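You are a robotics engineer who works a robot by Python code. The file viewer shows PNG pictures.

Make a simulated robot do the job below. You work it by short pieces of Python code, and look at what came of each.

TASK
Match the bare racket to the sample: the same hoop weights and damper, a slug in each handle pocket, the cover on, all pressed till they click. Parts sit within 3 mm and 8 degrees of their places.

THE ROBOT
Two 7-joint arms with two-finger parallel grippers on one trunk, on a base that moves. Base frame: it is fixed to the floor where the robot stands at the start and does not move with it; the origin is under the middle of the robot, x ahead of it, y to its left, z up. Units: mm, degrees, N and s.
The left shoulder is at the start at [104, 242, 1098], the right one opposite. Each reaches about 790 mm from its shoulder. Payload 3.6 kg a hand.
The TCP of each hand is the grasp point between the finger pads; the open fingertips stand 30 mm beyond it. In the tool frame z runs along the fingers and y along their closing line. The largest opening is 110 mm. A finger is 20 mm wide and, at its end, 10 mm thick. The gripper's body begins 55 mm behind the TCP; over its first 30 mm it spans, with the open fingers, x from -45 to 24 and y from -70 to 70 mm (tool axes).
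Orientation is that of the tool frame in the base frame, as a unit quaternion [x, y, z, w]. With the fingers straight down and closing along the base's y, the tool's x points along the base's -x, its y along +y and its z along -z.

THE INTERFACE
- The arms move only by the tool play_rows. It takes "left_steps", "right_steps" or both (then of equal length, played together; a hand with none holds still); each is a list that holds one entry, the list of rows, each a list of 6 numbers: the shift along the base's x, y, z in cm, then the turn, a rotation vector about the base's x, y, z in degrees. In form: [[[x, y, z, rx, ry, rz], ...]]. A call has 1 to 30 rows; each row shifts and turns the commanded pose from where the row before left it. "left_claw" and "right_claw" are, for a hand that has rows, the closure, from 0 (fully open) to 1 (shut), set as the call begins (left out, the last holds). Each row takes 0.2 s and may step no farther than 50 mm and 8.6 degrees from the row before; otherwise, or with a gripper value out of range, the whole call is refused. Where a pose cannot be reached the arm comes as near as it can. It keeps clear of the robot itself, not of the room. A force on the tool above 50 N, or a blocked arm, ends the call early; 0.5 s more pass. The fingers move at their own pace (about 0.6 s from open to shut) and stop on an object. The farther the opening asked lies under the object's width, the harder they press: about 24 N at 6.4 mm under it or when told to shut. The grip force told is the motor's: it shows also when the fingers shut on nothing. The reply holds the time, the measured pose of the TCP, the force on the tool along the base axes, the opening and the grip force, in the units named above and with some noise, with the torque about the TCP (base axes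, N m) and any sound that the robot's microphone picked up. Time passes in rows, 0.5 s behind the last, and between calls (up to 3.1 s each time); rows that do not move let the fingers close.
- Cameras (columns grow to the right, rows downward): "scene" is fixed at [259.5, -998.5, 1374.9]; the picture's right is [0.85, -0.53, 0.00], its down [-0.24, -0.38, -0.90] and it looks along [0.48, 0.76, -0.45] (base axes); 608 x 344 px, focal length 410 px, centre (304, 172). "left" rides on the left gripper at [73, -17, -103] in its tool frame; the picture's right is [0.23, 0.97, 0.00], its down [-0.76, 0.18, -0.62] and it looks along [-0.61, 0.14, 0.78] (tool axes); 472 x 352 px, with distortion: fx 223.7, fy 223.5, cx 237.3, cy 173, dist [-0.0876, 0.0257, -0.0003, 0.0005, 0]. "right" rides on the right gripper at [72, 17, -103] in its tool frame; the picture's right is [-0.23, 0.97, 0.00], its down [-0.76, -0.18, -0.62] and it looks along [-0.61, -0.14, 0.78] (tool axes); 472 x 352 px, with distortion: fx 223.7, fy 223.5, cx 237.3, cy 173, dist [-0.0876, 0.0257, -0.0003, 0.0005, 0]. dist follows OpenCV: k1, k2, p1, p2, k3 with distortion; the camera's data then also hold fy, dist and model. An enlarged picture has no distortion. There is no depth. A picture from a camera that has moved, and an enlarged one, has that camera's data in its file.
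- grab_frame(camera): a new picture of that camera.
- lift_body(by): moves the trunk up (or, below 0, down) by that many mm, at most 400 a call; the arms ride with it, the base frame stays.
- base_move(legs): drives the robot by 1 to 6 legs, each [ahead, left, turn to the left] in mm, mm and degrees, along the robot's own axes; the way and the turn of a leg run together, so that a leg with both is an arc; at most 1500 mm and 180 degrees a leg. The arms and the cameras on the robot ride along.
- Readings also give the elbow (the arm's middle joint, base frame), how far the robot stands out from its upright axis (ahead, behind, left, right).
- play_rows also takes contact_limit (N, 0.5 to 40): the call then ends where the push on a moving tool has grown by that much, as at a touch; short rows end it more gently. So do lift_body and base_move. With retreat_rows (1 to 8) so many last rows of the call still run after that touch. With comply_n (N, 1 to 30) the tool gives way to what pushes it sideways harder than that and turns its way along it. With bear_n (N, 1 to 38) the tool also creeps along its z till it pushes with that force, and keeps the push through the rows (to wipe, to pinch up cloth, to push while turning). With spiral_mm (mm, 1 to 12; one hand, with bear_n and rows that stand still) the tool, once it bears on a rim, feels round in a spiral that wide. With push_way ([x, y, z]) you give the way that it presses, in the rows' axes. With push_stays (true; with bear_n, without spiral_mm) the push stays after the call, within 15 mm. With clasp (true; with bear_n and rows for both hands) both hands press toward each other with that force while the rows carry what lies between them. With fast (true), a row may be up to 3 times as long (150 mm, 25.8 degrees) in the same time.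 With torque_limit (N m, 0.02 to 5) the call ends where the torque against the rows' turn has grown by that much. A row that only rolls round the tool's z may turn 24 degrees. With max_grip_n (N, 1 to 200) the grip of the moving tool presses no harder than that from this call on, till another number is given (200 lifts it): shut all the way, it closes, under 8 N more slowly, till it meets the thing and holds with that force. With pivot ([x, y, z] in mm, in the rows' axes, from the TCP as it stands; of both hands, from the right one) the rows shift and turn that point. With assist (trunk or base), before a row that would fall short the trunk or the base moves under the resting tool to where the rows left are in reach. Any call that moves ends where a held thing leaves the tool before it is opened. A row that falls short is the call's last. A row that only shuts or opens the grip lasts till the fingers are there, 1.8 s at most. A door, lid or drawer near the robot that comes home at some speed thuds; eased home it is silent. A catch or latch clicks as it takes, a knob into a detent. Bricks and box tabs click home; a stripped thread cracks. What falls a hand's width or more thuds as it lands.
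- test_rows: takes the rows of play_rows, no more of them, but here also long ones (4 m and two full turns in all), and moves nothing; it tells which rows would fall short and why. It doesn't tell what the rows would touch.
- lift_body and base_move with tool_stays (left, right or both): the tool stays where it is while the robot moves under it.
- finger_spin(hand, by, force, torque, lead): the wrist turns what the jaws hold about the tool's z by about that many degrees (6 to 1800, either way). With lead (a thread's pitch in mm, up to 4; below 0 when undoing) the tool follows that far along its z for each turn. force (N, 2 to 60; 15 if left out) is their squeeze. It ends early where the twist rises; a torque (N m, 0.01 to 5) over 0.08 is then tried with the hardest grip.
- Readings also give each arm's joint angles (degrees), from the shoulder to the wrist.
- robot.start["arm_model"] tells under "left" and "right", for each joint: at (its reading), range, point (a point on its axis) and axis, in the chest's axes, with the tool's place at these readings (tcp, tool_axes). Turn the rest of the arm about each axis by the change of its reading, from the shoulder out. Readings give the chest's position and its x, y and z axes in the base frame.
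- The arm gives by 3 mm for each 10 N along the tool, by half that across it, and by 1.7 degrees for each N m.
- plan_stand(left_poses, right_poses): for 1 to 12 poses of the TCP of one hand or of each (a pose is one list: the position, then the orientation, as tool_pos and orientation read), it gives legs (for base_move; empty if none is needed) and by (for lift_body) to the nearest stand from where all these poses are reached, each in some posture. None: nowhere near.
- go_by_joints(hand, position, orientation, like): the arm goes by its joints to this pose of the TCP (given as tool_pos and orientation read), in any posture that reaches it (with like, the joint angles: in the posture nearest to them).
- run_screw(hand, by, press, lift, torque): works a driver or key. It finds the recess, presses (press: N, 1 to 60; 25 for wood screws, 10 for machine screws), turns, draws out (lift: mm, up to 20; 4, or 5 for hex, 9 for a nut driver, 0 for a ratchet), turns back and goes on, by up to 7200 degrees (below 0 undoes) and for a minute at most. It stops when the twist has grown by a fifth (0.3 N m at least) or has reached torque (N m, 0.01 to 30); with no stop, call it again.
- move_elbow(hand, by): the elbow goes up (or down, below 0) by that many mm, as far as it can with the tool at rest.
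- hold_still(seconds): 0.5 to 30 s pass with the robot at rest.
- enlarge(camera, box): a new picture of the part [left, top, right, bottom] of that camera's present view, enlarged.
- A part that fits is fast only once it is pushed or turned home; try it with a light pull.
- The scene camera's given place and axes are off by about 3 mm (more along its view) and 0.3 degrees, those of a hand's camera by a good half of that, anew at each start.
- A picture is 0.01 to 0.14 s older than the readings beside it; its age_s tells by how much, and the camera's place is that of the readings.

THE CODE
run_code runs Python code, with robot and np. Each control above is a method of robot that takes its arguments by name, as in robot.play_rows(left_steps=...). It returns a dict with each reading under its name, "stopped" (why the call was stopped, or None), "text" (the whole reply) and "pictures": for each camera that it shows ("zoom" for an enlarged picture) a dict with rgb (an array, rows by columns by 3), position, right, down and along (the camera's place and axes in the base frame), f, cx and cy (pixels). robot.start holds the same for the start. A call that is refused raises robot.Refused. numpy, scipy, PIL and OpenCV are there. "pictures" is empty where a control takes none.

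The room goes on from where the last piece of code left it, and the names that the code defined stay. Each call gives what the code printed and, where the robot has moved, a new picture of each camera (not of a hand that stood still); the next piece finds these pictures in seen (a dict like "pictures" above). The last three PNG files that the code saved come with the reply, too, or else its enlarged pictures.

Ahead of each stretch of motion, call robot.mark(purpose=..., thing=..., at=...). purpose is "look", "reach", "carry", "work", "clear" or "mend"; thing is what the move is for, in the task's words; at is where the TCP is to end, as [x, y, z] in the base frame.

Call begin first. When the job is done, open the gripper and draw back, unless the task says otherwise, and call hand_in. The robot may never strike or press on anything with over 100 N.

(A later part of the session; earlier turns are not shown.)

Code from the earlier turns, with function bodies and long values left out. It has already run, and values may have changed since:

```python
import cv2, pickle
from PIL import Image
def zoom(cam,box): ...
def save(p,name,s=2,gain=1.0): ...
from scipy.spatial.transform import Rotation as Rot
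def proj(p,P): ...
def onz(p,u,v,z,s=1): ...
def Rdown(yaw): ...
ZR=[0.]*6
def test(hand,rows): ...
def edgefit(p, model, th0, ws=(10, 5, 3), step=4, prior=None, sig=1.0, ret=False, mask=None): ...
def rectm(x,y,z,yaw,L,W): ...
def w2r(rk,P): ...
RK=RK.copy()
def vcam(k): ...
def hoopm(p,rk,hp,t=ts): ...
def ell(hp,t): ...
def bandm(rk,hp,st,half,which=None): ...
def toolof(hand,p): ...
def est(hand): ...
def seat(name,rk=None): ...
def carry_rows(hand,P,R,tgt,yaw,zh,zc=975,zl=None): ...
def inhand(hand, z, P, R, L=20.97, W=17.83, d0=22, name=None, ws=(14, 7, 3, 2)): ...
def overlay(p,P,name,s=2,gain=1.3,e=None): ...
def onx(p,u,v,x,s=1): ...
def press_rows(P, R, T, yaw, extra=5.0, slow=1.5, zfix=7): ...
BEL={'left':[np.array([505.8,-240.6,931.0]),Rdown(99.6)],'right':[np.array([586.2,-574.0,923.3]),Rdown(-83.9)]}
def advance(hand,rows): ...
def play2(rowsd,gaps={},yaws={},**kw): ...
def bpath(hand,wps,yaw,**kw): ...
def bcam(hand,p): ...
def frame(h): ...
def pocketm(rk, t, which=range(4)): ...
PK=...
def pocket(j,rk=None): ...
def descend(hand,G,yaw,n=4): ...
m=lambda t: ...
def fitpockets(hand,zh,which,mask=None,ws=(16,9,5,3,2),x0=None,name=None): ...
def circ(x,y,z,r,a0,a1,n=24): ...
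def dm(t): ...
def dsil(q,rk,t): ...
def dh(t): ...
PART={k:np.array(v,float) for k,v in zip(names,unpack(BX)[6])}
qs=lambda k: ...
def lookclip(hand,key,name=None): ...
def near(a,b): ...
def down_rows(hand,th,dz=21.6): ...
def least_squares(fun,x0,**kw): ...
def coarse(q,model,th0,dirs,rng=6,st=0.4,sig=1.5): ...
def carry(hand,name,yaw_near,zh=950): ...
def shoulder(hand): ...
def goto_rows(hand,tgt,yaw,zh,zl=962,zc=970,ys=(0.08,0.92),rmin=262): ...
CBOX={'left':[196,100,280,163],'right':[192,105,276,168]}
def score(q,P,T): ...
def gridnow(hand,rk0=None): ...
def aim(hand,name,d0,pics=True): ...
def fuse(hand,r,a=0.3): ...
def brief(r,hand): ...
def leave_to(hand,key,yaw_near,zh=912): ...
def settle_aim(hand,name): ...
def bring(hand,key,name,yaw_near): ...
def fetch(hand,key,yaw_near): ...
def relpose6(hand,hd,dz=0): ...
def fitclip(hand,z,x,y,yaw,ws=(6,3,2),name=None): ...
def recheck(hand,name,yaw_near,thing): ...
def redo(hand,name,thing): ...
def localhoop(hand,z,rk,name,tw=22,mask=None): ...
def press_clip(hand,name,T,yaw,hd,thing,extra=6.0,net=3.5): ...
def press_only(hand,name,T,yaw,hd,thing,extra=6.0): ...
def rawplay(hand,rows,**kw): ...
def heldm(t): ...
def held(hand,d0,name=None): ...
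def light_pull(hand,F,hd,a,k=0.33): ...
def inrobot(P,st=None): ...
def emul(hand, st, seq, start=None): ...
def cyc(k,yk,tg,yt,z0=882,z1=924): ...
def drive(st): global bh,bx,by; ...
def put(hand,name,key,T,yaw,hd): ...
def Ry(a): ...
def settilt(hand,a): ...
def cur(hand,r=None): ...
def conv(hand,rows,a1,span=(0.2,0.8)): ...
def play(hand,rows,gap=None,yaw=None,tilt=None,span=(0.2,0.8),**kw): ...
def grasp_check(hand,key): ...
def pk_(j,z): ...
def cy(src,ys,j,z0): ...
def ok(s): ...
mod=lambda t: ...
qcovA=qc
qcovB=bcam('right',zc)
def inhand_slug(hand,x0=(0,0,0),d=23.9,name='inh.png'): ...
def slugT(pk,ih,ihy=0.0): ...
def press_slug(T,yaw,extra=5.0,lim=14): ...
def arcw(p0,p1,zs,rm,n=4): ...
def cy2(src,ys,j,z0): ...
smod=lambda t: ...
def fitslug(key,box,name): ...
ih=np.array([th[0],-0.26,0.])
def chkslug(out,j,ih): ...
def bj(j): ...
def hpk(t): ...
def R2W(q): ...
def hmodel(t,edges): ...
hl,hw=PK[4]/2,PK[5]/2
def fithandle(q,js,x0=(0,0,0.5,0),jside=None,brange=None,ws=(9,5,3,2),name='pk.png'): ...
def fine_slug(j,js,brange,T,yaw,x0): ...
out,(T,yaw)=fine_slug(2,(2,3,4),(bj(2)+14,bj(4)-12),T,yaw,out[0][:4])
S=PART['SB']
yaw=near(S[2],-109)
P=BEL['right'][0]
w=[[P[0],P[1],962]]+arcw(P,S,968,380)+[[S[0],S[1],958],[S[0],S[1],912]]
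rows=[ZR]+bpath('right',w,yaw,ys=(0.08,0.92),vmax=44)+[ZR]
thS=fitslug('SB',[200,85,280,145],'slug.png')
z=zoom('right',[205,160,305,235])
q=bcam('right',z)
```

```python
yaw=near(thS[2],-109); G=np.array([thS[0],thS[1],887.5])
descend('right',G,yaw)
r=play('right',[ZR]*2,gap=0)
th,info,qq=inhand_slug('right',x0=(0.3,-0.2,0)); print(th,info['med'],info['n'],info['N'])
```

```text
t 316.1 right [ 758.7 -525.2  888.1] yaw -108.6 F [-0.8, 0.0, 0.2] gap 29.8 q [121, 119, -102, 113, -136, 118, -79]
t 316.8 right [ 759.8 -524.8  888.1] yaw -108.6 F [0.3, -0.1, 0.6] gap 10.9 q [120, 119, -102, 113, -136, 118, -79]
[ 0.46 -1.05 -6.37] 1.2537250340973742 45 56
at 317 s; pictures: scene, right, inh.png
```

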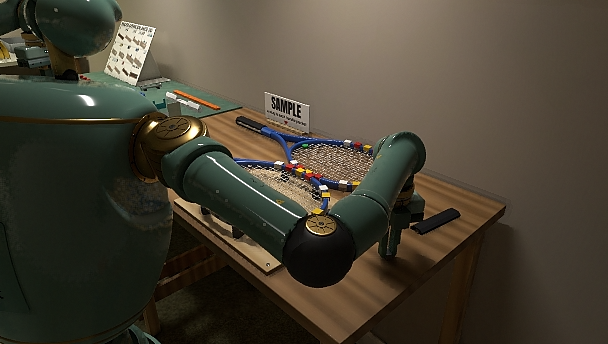

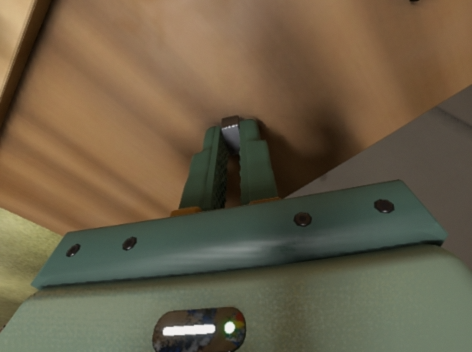

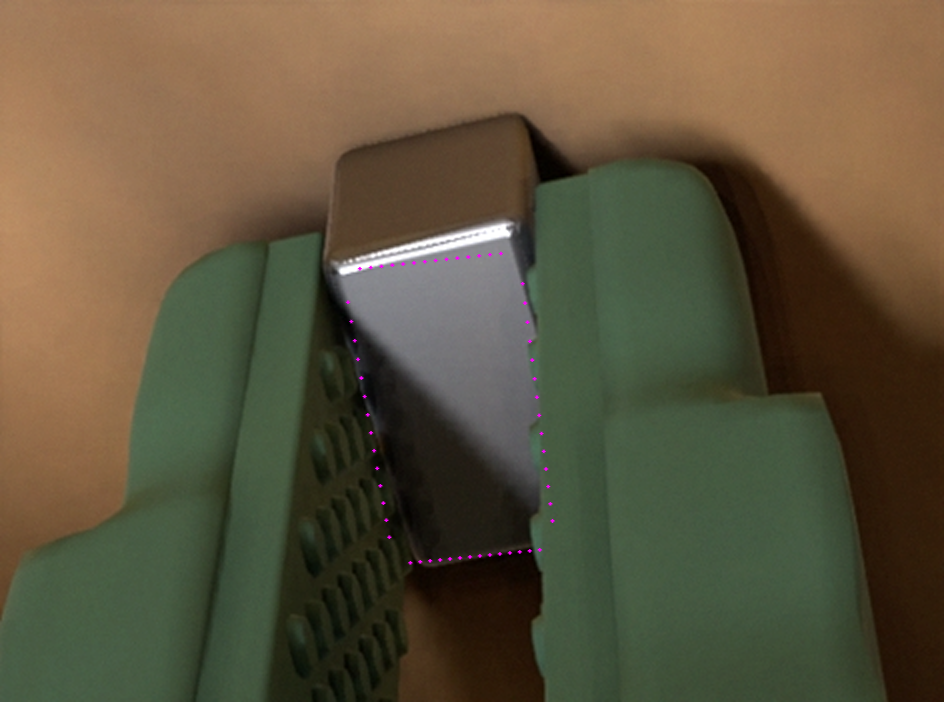

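```python
def inhand2(hand,x0=0.0,d=23.9):
    z=zoom(hand,CBOX[hand]); P,R=BEL[hand]; q=bcam(hand,z); Y=Rdown(0)*R.inv()
    qq=dict(q); qq['position']=Y.apply(q['position']-P)
    for k in ('right','down','along'): qq[k]=Y.apply(q[k])
    def mod(t):
        ys=np.linspace(-4,2,10)
        Pn=np.array([[t[0]+s*10.05,y,-d] for s in (-1,1) for y in ys]); return Pn,np.tile([0,1.,0],(len(Pn),1))
    th,info=edgefit(qq,mod,np.array([x0]),ws=(6,4,3),ret=True)
    overlay(qq,rectm(th[0],-0.26,-d,0,20.1,10.0)[0],'inh.png',s=2,gain=1.8); print('in hand',th,info['med'],info['n'])
    return np.array([th[0],-0.26,0.])
ih=inhand2('right',0.05)
T,yaw=slugT((pocket(3)[0]+[-0.5,-0.5,0.6],pocket(3)[1]),ih); print(T,yaw)
sh=shoulder('right'); P=BEL['right'][0]
w=[[P[0],P[1],955]]+arcw(P,T,968,390)+[[T[0],T[1],968],[T[0],T[1],943]]
rows=bpath('right',w,yaw,ys=(0.08,0.9),vmax=44)+[ZR]
print(len(rows),test('right',rows))
print(np.round(P+np.cumsum(np.array(rows)[:,:3],0)*10,0)[[0,1,2,3,-6,-5,-4,-3,-2]])
robot.mark(purpose='carry',thing='slug',at=[float(v) for v in T])
r=play('right',rows,yaw=yaw)
zh=zoom('right',[150,0,330,150]); q=bcam('right',zh); save(zh,'pk.png',s=2,gain=1.5)
```

```text
in hand [0.11] 0.7789245303912382 19
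[546.74 219.05 930.03] -78.82178275467169
26 every row is in reach
[[ 759. -525.  897.]
 [ 759. -525.  912.]
 [ 760. -522.  935.]
 [ 763. -501.  954.]
 [ 584.  172.  968.]
 [ 566.  195.  967.]
 [ 552.  212.  964.]
 [ 547.  219.  952.]
 [ 547.  219.  943.]]
t 322.5 right [545.8 219.3 943.4] yaw -78.8 F [0.2, -0.8, -0.9] gap 10.9 q [110, -22, -95, 38, -116, 110, -39]
at 322 s; pictures: scene, right, inh.png, pk.png
```

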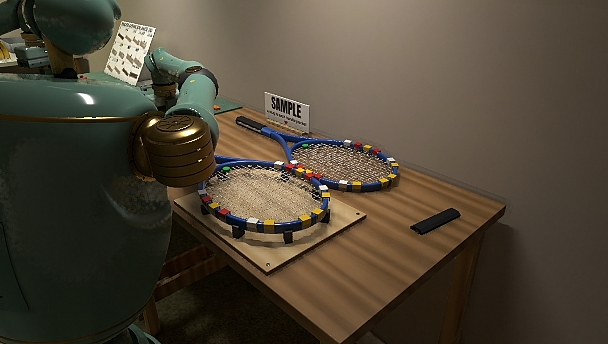

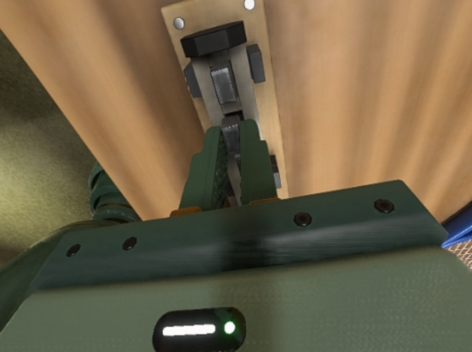

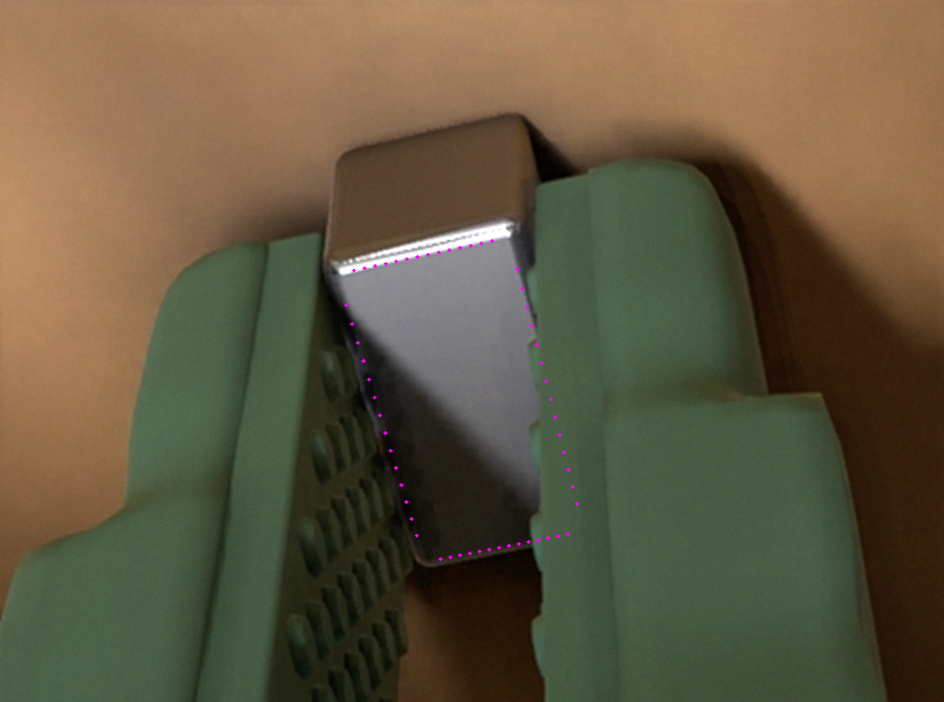

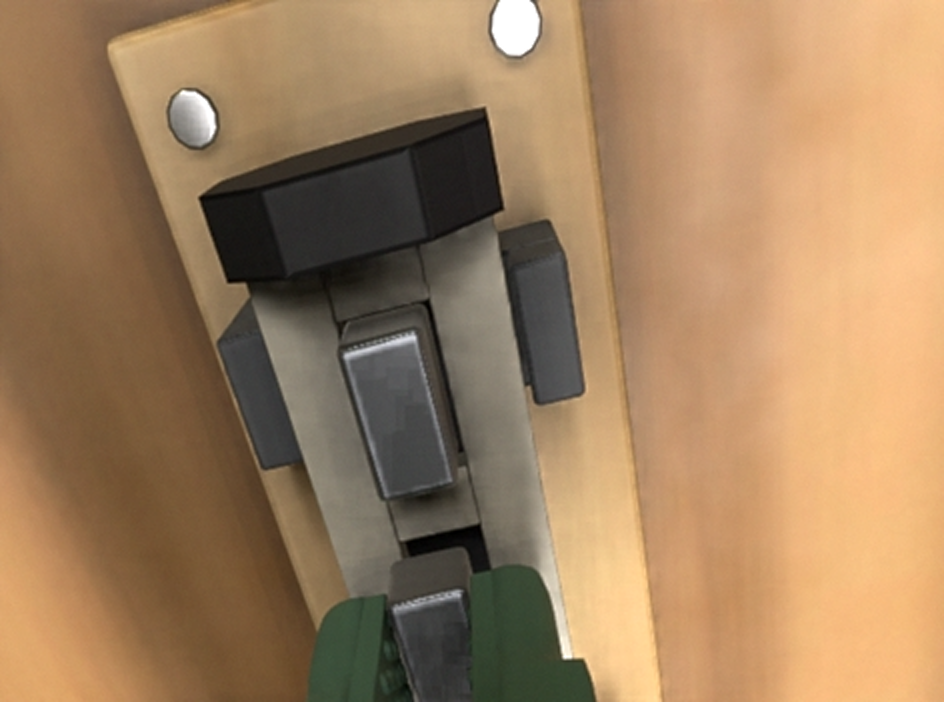

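```python
qbutt=q
def fithandle2(q,js,x0,brange,ws=(12,7,4,2),name='pk.png',w=16.86):
    def mod(t):
        E=[(-3.5,bj(j)+hl,3.5,bj(j)+hl,14) for j in js]
        E+=[(s*w,brange[0],s*w,brange[1],20) for s in (-1,1)]
        return hmodel(t[:4],E)
    res=edgefit(q,mod,np.array(x0,float),ws=ws,ret=True)
    print(res[0],res[1]['med'],res[1]['n'],res[1]['N'])
    overlay(q,mod(res[0])[0],name,s=3,gain=1.5)
    return res[0],res[1],hpk(res[0][:4])
out=fithandle2(q,(3,4),(1.5,0,0.8,0),(bj(3)+10,bj(4)-6),ws=(8,4,3,2))
T,yaw=chkslug(out,3,ih)
```

```text
[1.78 0.12 1.96 0.45] 0.060020175417573846 68 68
T-P [  2.3    0.52 -11.52] -78.37129149256731
at 322 s; pictures: pk.png, chk.png
```

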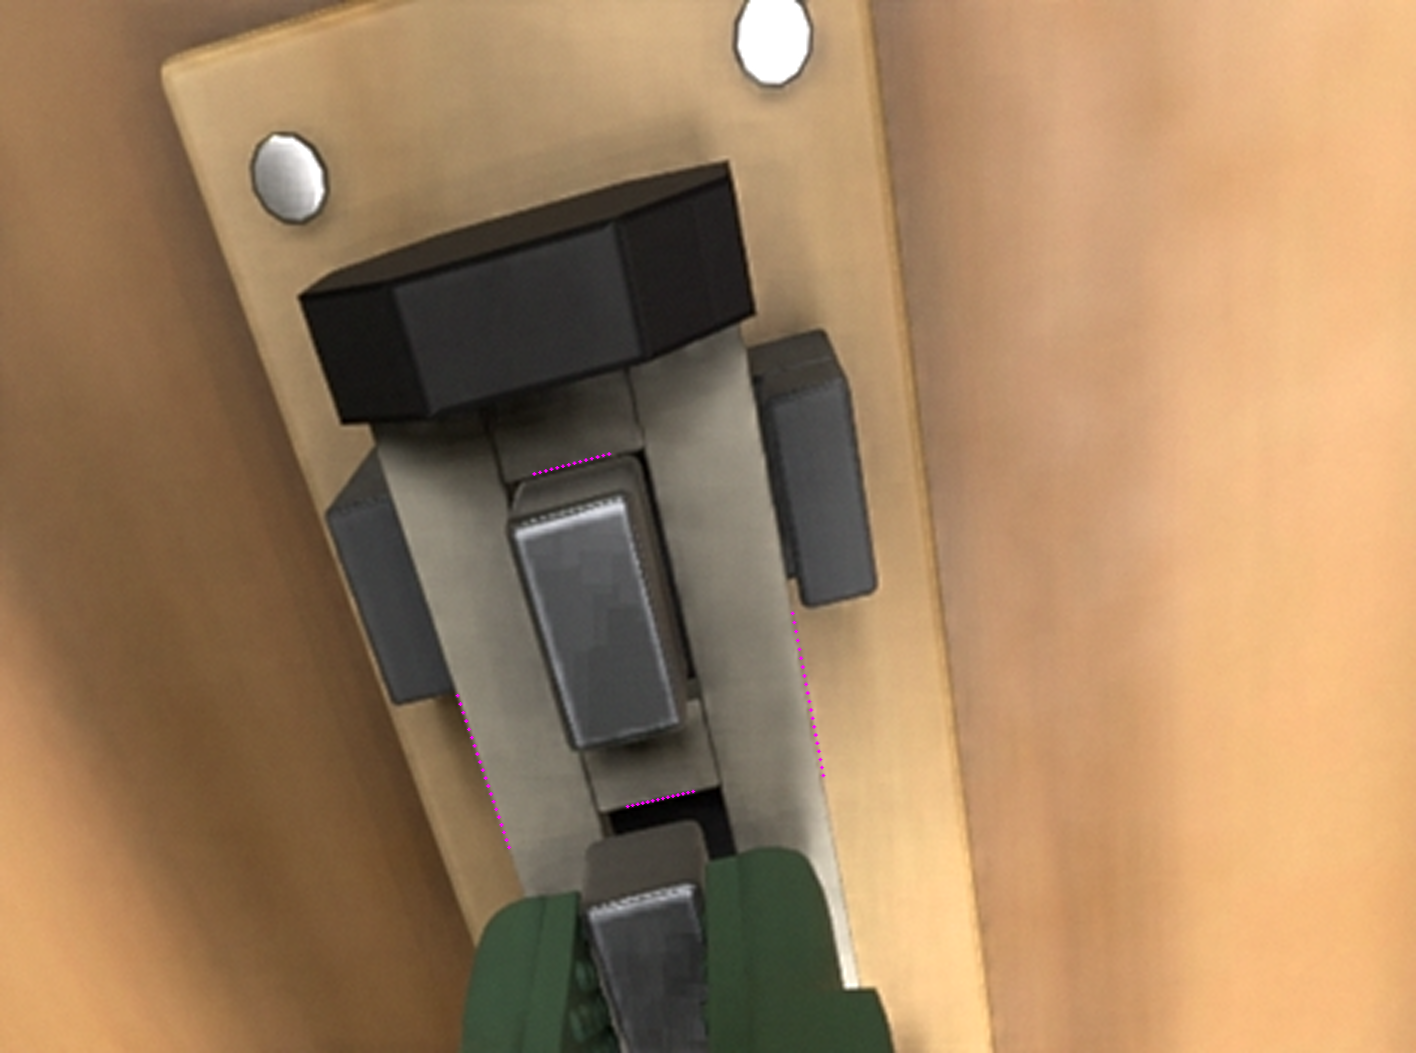

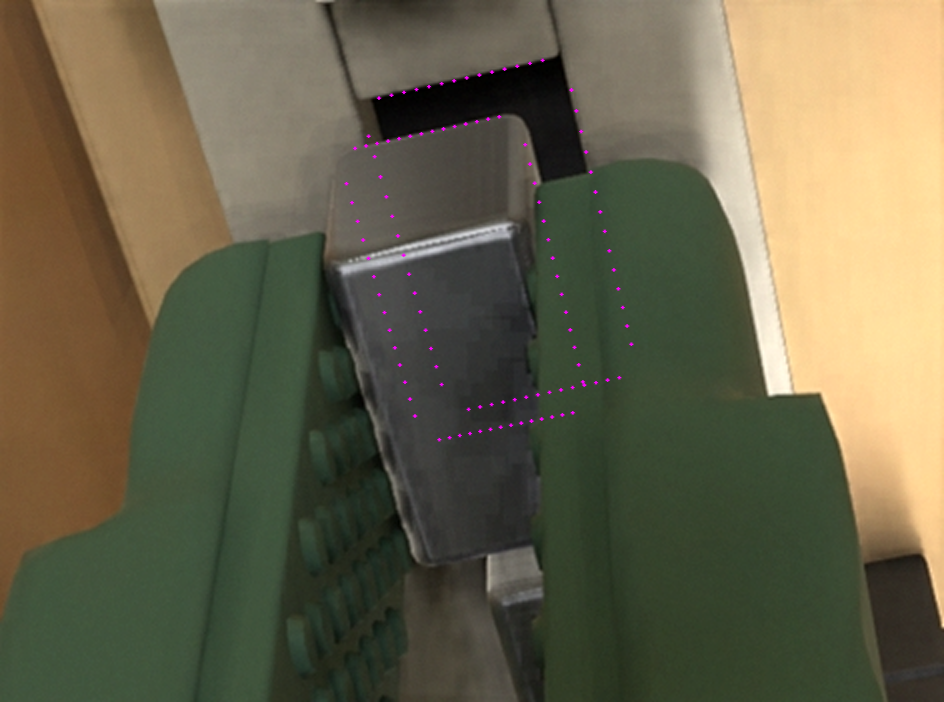

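```python
P,R=BEL['right']; H=T+[0,0,8.6]; D=(H-P)/10; yaw=-78.6; dr=(Rdown(yaw)*R.inv()).as_rotvec(degrees=True)
play('right',[[D[0],D[1],D[2]*0.5]+list(dr),[0,0,D[2]*0.5,0,0,0]],yaw=yaw)
zh=zoom('right',[150,0,330,150]); q=bcam('right',zh); qbutt2=q
out=fithandle2(q,(3,4),out[0],(bj(3)+12,bj(4)-6),ws=(8,4,3,2))
T,yaw=chkslug(out,3,ih)
```

```text
t 323.3 right [548.1 218.6 938.6] yaw -78.6 F [-0.6, 0.7, -0.3] gap 10.9 q [109, -22, -95, 39, -116, 109, -39]
[1.   0.5  2.43 0.36] 0.1293918944147181 68 68
T-P [-0.45  0.58 -7.75] -78.46129149324872
at 323 s; pictures: scene, right, pk.png, chk.png
```

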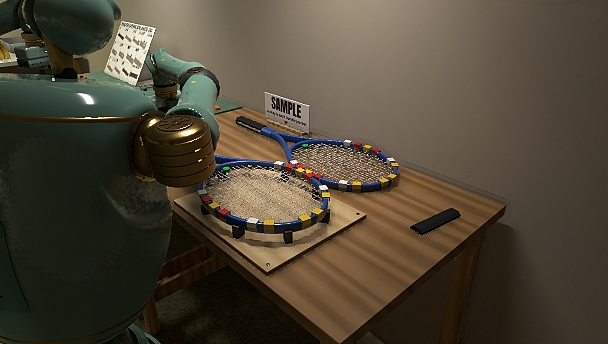

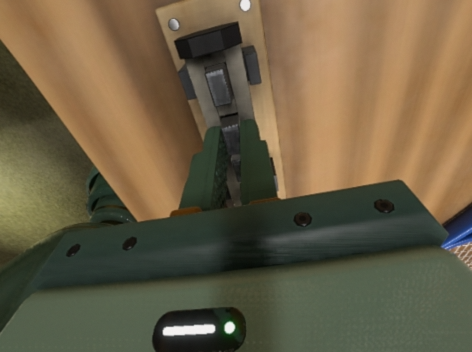

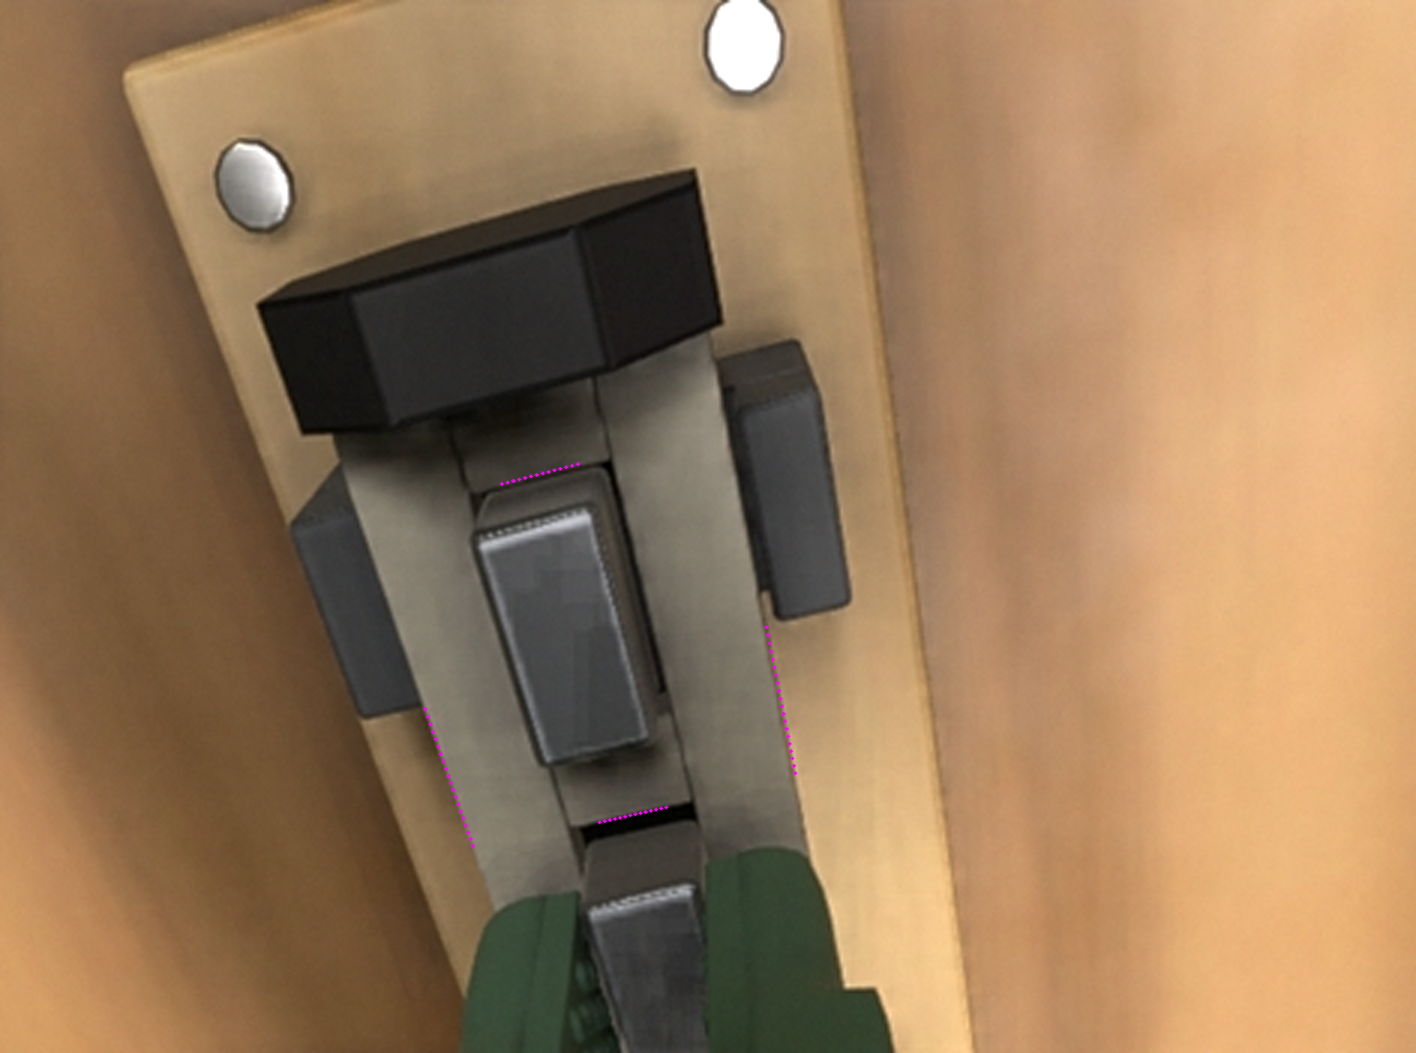

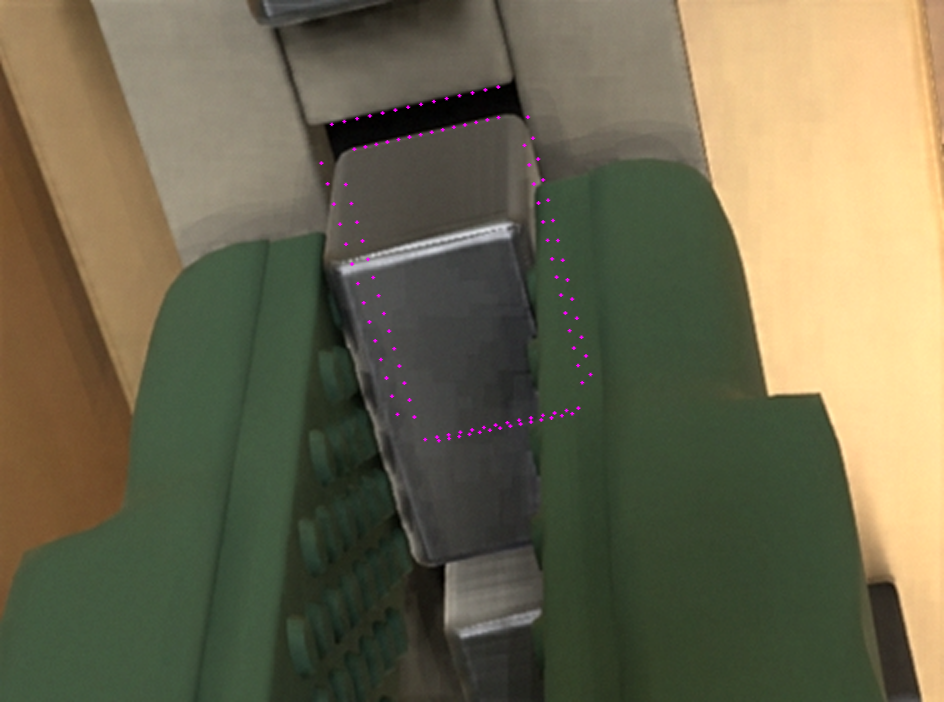

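```python
T=T+np.array([0.05,-0.25,-1.0])
r=press_slug(T,-78.6,extra=5.5)
print(r['stopped'],[l for l in r['text'].split('\n') if 'heard' in l], BEL['right'][0])
zh=zoom('right',[150,0,330,150]); q=bcam('right',zh); qbutt3=q
o2=fithandle2(q,(3,4),out[0]-[0,0,4.5,0],(bj(3)+14,bj(4)-6),ws=(7,3,2))
print('TCP over plate',BEL['right'][0][2]-o2[2](3)[0][2])
z=zoom('right',CBOX['right']); save(z,'chk.png',s=2,gain=1.6)
```

```text
t 325.0 right [547.9 220.1 936.6] yaw -78.6 F [-0.2, 0.0, 0.2] gap 10.9 q [109, -22, -95, 38, -116, 109, -39]
   >> stopped in row 6 (right hand): the force on the tool changed by as much as was asked; the commanded pose now lies on the row's line, as far along as the tool got
   reading-belief [-0.04  0.49 10.99] [ 0.08 -0.22 -0.04]
stopped in row 6 (right hand): the force on the tool changed by as much as was asked; the commanded pose now lies on the row's line, as far along as the tool got [] [548.16 220.26 936.36]
[1.26 0.26 1.51 0.25] 0.14439888984930838 68 68
TCP over plate 37.414817718593895
at 325 s; pictures: scene, pk.png, chk.png
```

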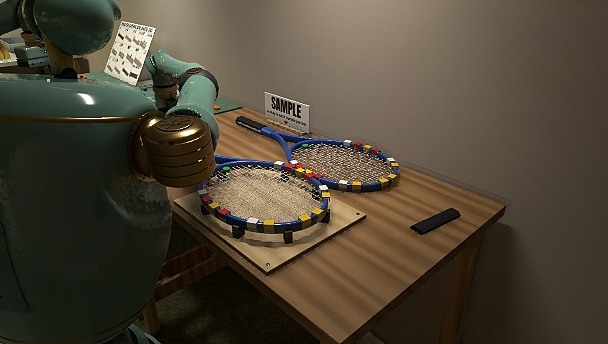

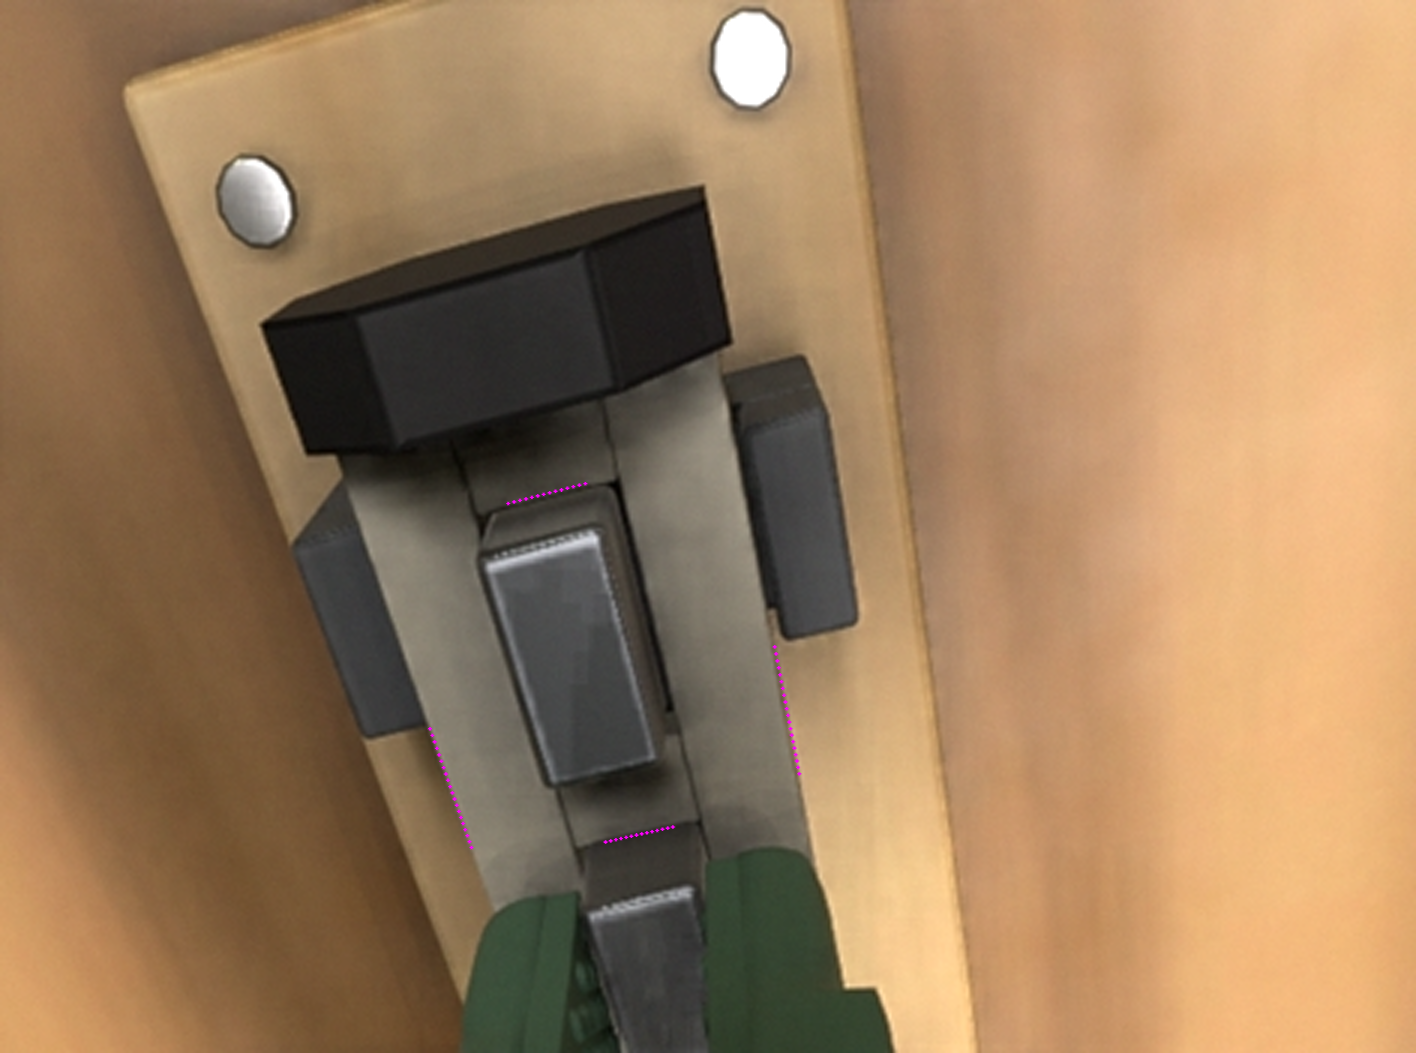

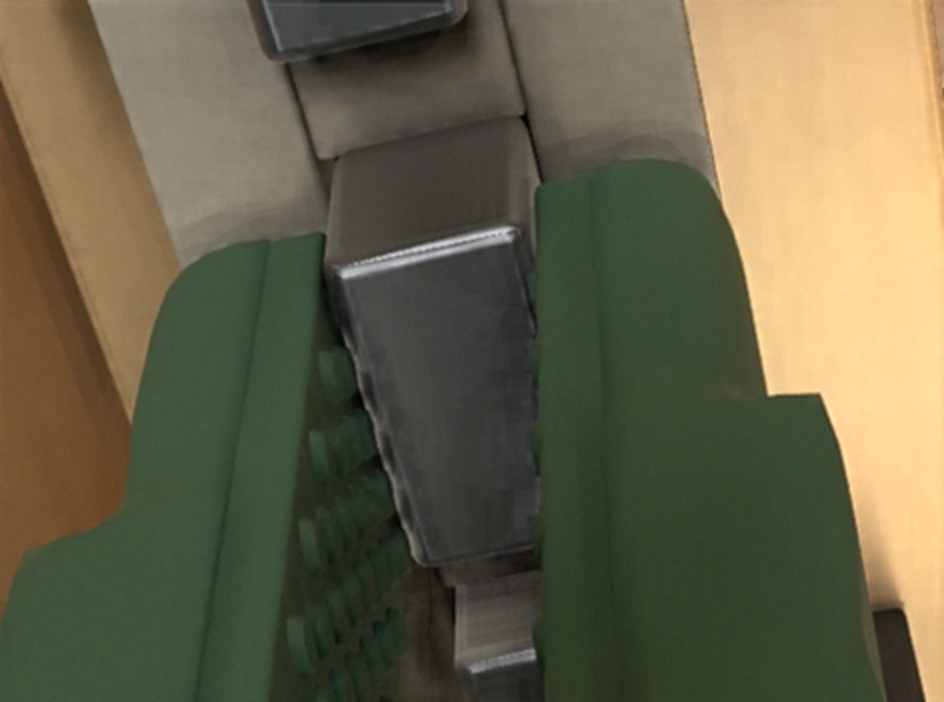

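```python
T,yaw=slugT(o2[2](3),ih); P=BEL['right'][0]; print(T-P)
robot.mark(purpose='mend',thing='slug',at=[float(v) for v in T])
d=np.array([0.40,-0.85])
rows=[[d[0]/10,d[1]/10,0.06,0,0,0],[0,0,-0.1,0,0,0]]+[[0,0,-0.25,0,0,0]]*4
r=play('right',rows,contact_limit=13)
print(r['stopped'],[l for l in r['text'].split('\n') if 'heard' in l], BEL['right'][0])
zh=zoom('right',[150,0,330,150]); q=bcam('right',zh); qbutt3=q
o2=fithandle2(q,(3,4),o2[0]-[0,0,3.5,0],(bj(3)+14,bj(4)-6),ws=(7,3,2))
print('TCP over plate',BEL['right'][0][2]-o2[2](3)[0][2])
z=zoom('right',CBOX['right']); save(z,'chk.png',s=2,gain=1.6)
```

```text
[ 0.27 -0.47 -5.41]
t 326.5 right [548.  219.8 929.5] yaw -78.7 F [-0.9, 0.0, 11.4] gap 10.9 q [108, -22, -96, 38, -116, 108, -38]
   reading-belief [-0.37  0.88 -2.35] [ 0.01 -0.02 -0.08]
None [] [548.56 219.41 925.96]
[ 1.55  0.39 -2.    0.42] 0.14304760898885066 68 68
TCP over plate 30.528130816163525
at 327 s; pictures: scene, right, pk.png, chk.png
```

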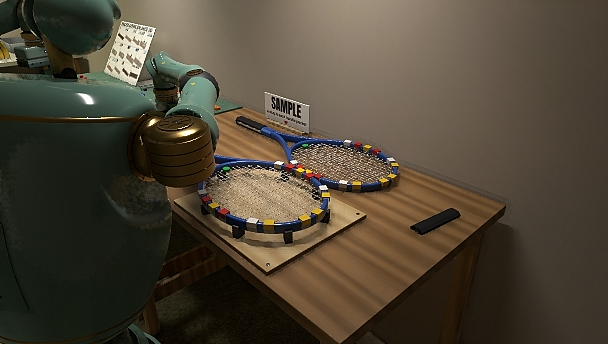

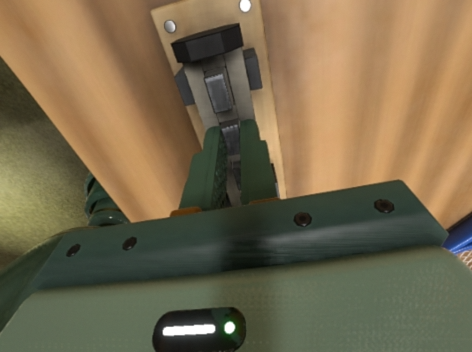

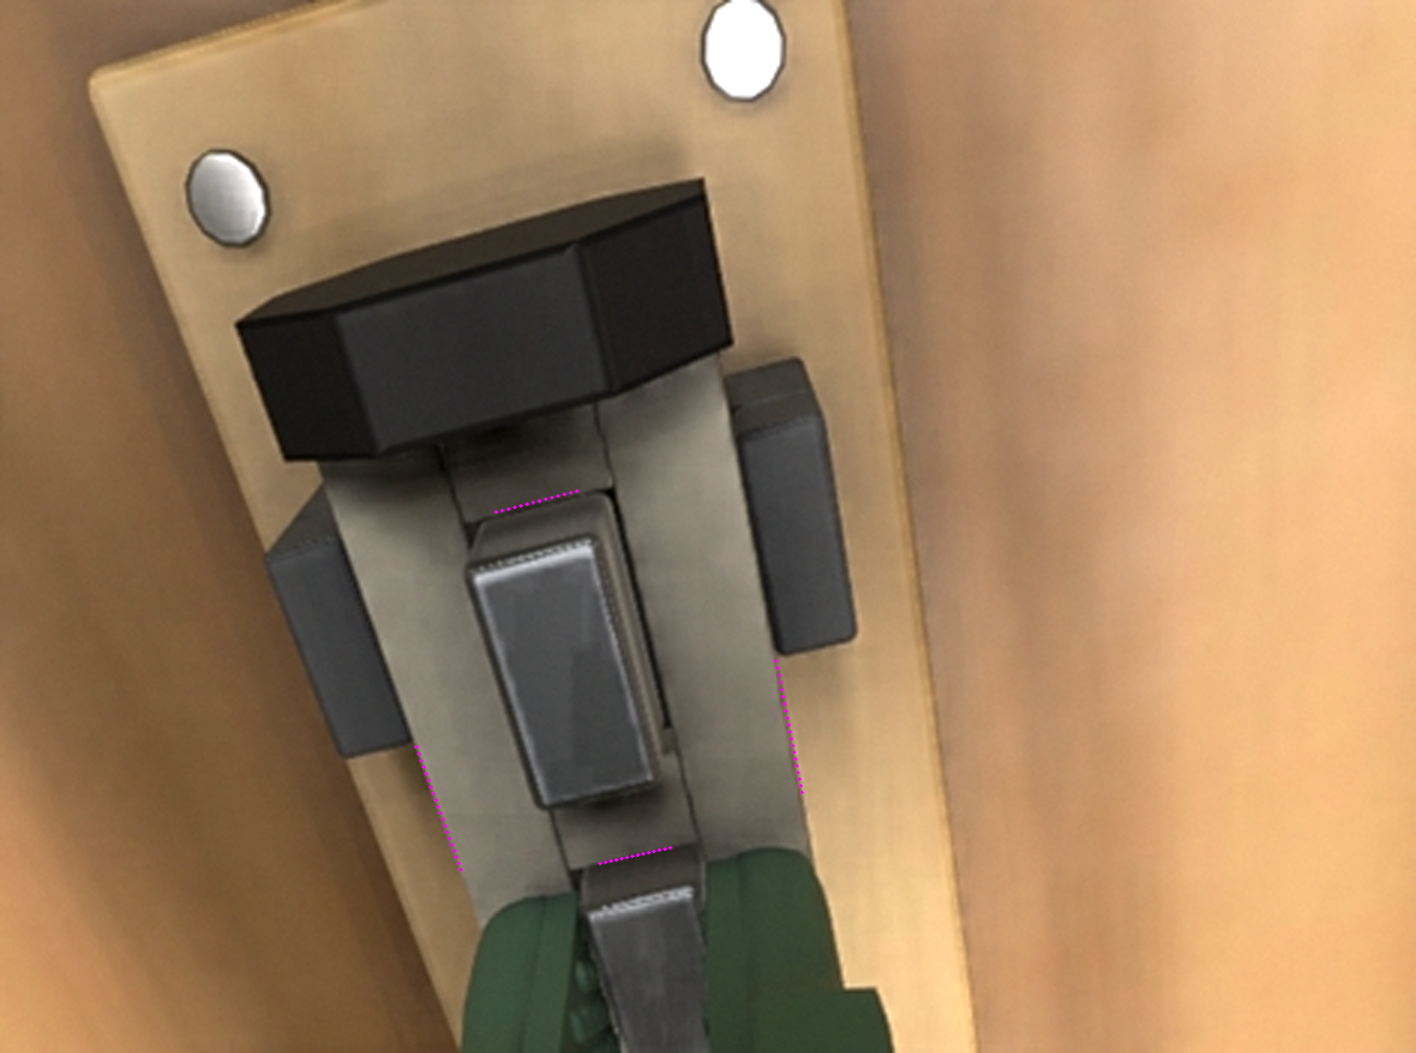

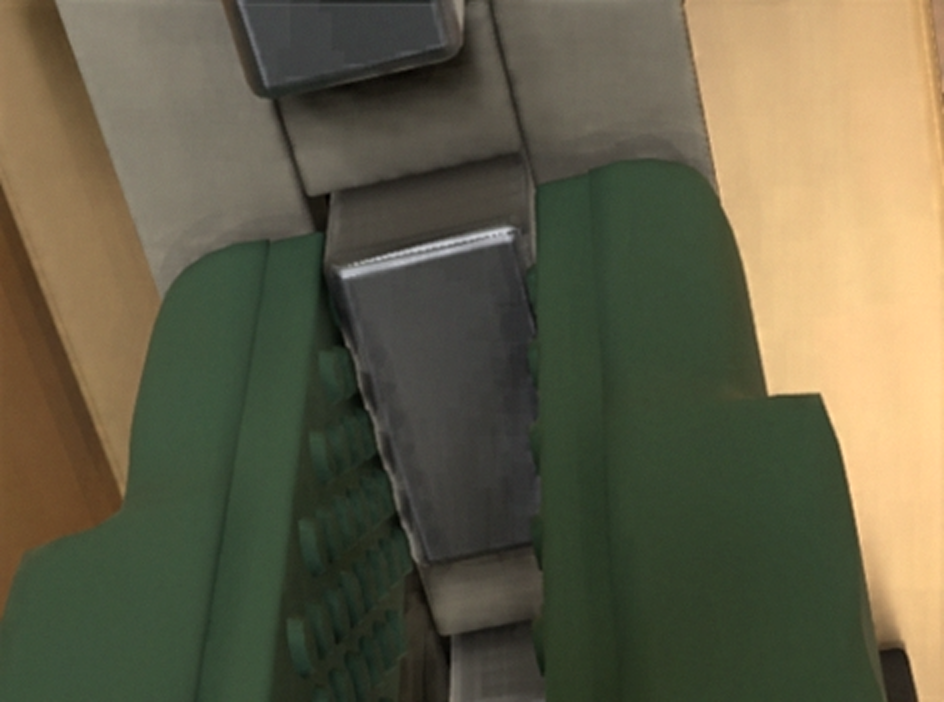

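```python
zs=zoom('scene',[400,195,472,249]); save(zs,'covs.png',s=2,gain=2.2)
def crop(p,box,name,s=4,gain=3.0,gamma=0.7):
    im=p['rgb'][box[1]:box[3],box[0]:box[2]].astype(float)/255
    im=np.clip((im*gain)**gamma,0,1)
    Image.fromarray(cv2.resize((im*255).astype(np.uint8),None,fx=s,fy=s,interpolation=cv2.INTER_CUBIC)).save(name)
crop(qcovA,(230,20,410,150),'ca.png',s=5); crop(qcovB,(280,35,470,165),'cb.png',s=5,gain=4)
```

```text
at 327 s; pictures: covs.png, ca.png, cb.png
```

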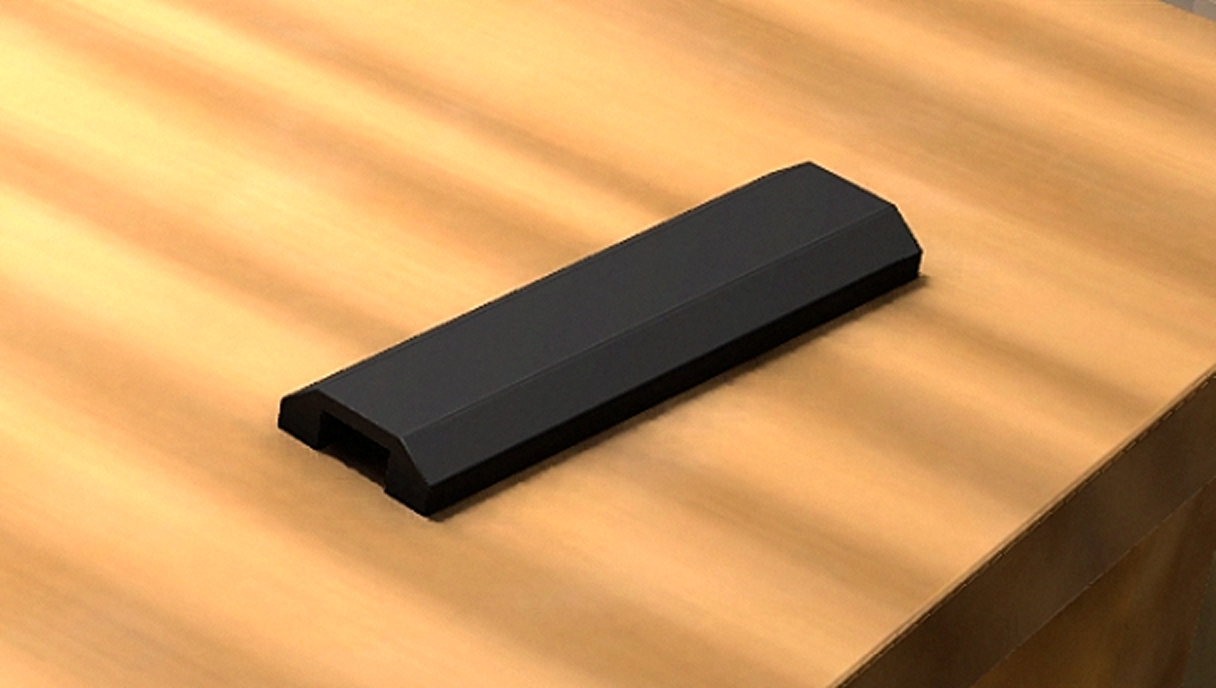

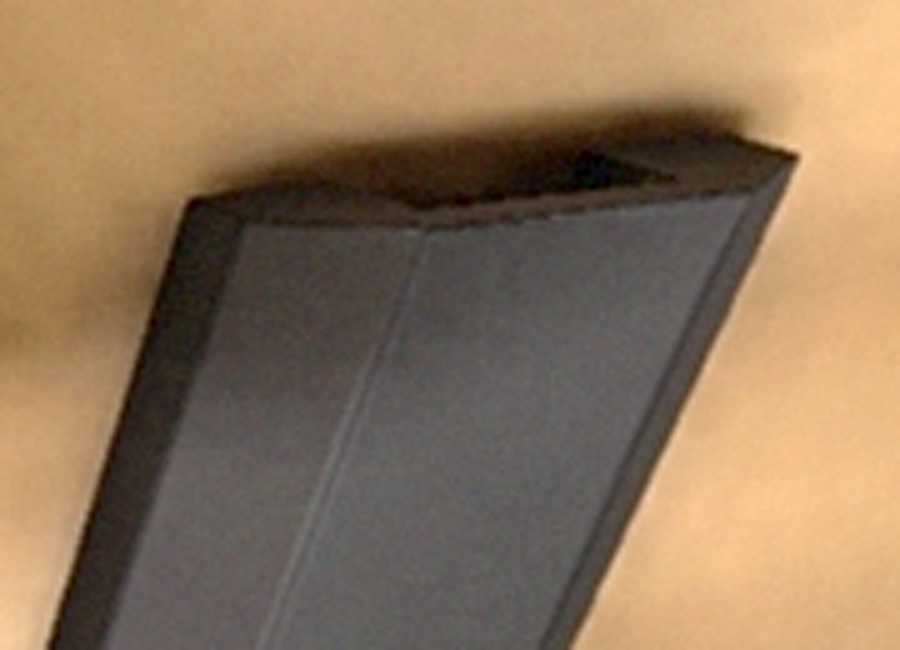

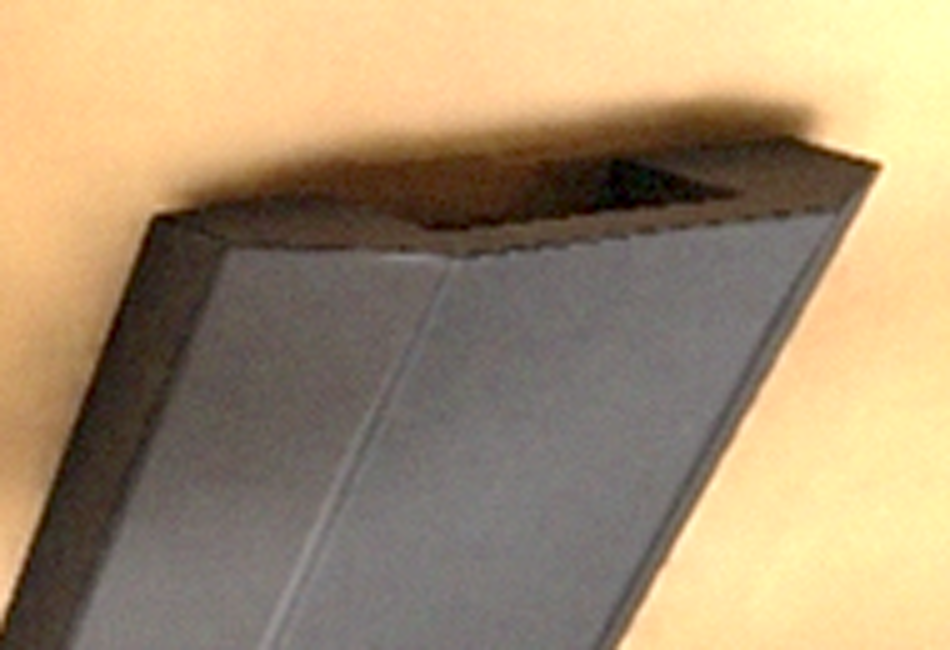

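```python
from scipy.optimize import least_squares
ZT=848.7
def covpts(t,end):
    cx,cy,yw,L,W,h1,H,wt,cw,ch=t[:10]
    sec=np.array([[W/2,0],[W/2,h1],[wt/2,H],[-wt/2,H],[-W/2,h1],[-W/2,0],[cw/2,0],[cw/2,ch],[-cw/2,ch],[-cw/2,0]])
    loc=np.c_[np.full(10,end*L/2),sec[:,0],sec[:,1]]
    return Rot.from_euler('z',yw,degrees=True).apply(loc)+[cx,cy,ZT]
A=np.array([(188,200),(243,224),(422,231),(748,193),(798,157),(733,133),(322,181),(418,210),(682,180),(600,150)])/5+[230,20]-0.4
B=np.array([(155,215),(225,248),(455,260),(838,210),(882,165),(790,136),(305,193),(420,230),(750,192),(620,157)])/5+[280,35]-0.4
Sn=np.array([(278,428),(281,399),(318,388),(403,437),(428,486),(425,517),(318,449),(322,411),(390,452),(385,492)])/2-0.25
Sf=np.array([(808,161),(894,206),(921,252),(918,277)])/2-0.25
def f(t):
    off=t[10:13]
    e=[proj(qcovA,covpts(t,1))-A,proj(qcovB,covpts(t,1))-B,proj(zs,covpts(t,-1)+off)-Sn,proj(zs,covpts(t,1)[2:6]+off)-Sf]
    return np.r_[np.concatenate([x.ravel() for x in e]),off/4]
sol=least_squares(f,[945,-489,2.3,135,34,5.5,12,19,15,8.5,0,0,0]); COV=sol.x
print(COV, np.abs(sol.fun).max(), np.std(sol.fun))
# ends of the plate: butt cap's inner face, from the pictures over pocket 3
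print(PK, bj(1),bj(4), bj(2.5))
```

```text
[ 945.65 -489.95    2.24  134.9    33.85    5.96   12.17   19.06   16.45    8.34   -0.47    4.16   -2.19] 3.9241262322324815 1.4336459379739035
[ -0.62 381.8   32.56   3.95  22.92  13.06] 381.7993733430301 479.48139357853927 430.6403834607847
at 327 s; pictures: none, as the robot has not moved
```

```python
# butt cap inner top edge, in the handle's own frame (picture taken over pocket 3)
def tohandle(Pw,t):
    c=pocket(2.5)[0]; Rz=Rot.from_euler('z',t[3],degrees=True)
    return np.array(w2r(RK,Rz.inv().apply(Pw-c-t[:3])+c)).reshape(-1)
for q_,t_,pts in [(qbutt,[1.78,0.12,1.96,0.45],[(428,418),(640,360)]),(qbutt3,[1.55,0.39,-2.0,0.42],[(378,454),(612,394)])]:
    t_=np.array(t_)
    print([tohandle(np.array(onz(q_,u/3-0.33,v/3-0.33,897.43+t_[2]+13.0)),t_) for u,v in pts])
P=BEL['right'][0]
robot.mark(purpose='clear',thing='slug',at=[float(P[0]),float(P[1]),962.0])
r=play('right',[[0,0,0.43,0,0,0]])
ax=np.array([np.cos(np.radians(COV[2])),np.sin(np.radians(COV[2]))])
G=np.r_[COV[:2]+9*ax,880.0]; yaw=near(COV[2],-178); P=BEL['right'][0]
w=[[P[0],P[1],962]]+arcw(P,G,968,450)+[[G[0],G[1],955],[G[0],G[1],905]]
rows=[ZR]+bpath('right',w,yaw,ys=(0.08,0.92),vmax=44)+[ZR]
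print(len(rows),test('right',rows+[[0,0,-2.5,0,0,0]]))
print(np.round(P+np.cumsum(np.array(rows)[:,:3],0)*10,0)[[0,1,2,3,-5,-4,-3,-2]])
```

```text
[array([ -9.42, 499.44,  16.95]), array([  8.2 , 499.41,  16.95])]
[array([ -9.22, 499.48,  16.95]), array([  8.55, 499.29,  16.95])]
t 327.0 right [548.  219.7 929.7] yaw -78.7 F [-0.2, 1.2, 1.5] gap 10.9 q [108, -22, -95, 39, -116, 108, -38]
27 every row is in reach
[[ 548.  220.  930.]
 [ 548.  220.  939.]
 [ 551.  216.  953.]
 [ 565.  201.  961.]
 [ 951. -479.  949.]
 [ 955. -489.  930.]
 [ 955. -490.  914.]
 [ 955. -490.  905.]]
at 327 s; pictures: scene
```

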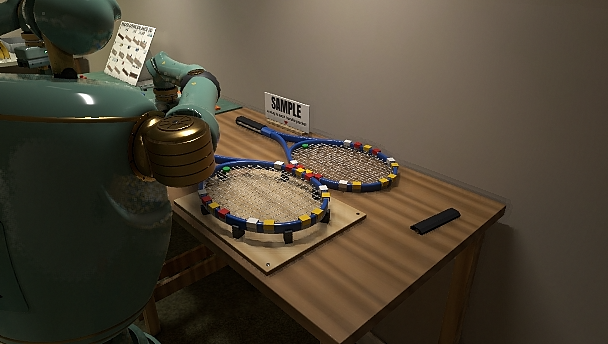

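```python
robot.mark(purpose='reach',thing='cover',at=[float(v) for v in G])
r=play('right',rows,gap=54,yaw=yaw)
zc=zoom('right',[130,0,330,150]); qc=bcam('right',zc)
def covmodel(t,H0=ZT,xr=(20,62),endfit=True):
    # silhouette and ridge lines of the camera-side half; t = cx, cy, yaw
    L,W,h1,H,wt=COV[3:8]; Ps=[];Ts=[]
    for y in (-W/2,W/2):
        for x in np.linspace(xr[0],xr[1],16): Ps.append([x,y,h1]);Ts.append([1,0,0])
    if endfit:
        for y in np.linspace(-7,7,14): Ps.append([L/2,y,H]);Ts.append([0,1,0])
    Rz=Rot.from_euler('z',t[2],degrees=True)
    return Rz.apply(np.array(Ps))+[t[0],t[1],H0],Rz.apply(np.array(Ts,float))
overlay(qc,np.vstack([covmodel(COV[:3])[0],covpts(COV,1)]),'cov.png',s=3,gain=2.2)
```

```text
t 333.0 right [ 954.4 -492.   904.4] yaw -177.9 F [0.7, 0.1, 1.0] gap 53.7 q [108, 80, -97, 60, -122, 107, -20]
   reading-belief [ 0.3  -3.09 -0.67] [-0.15  0.15 -0.17]
at 333 s; pictures: scene, right, cov.png
```

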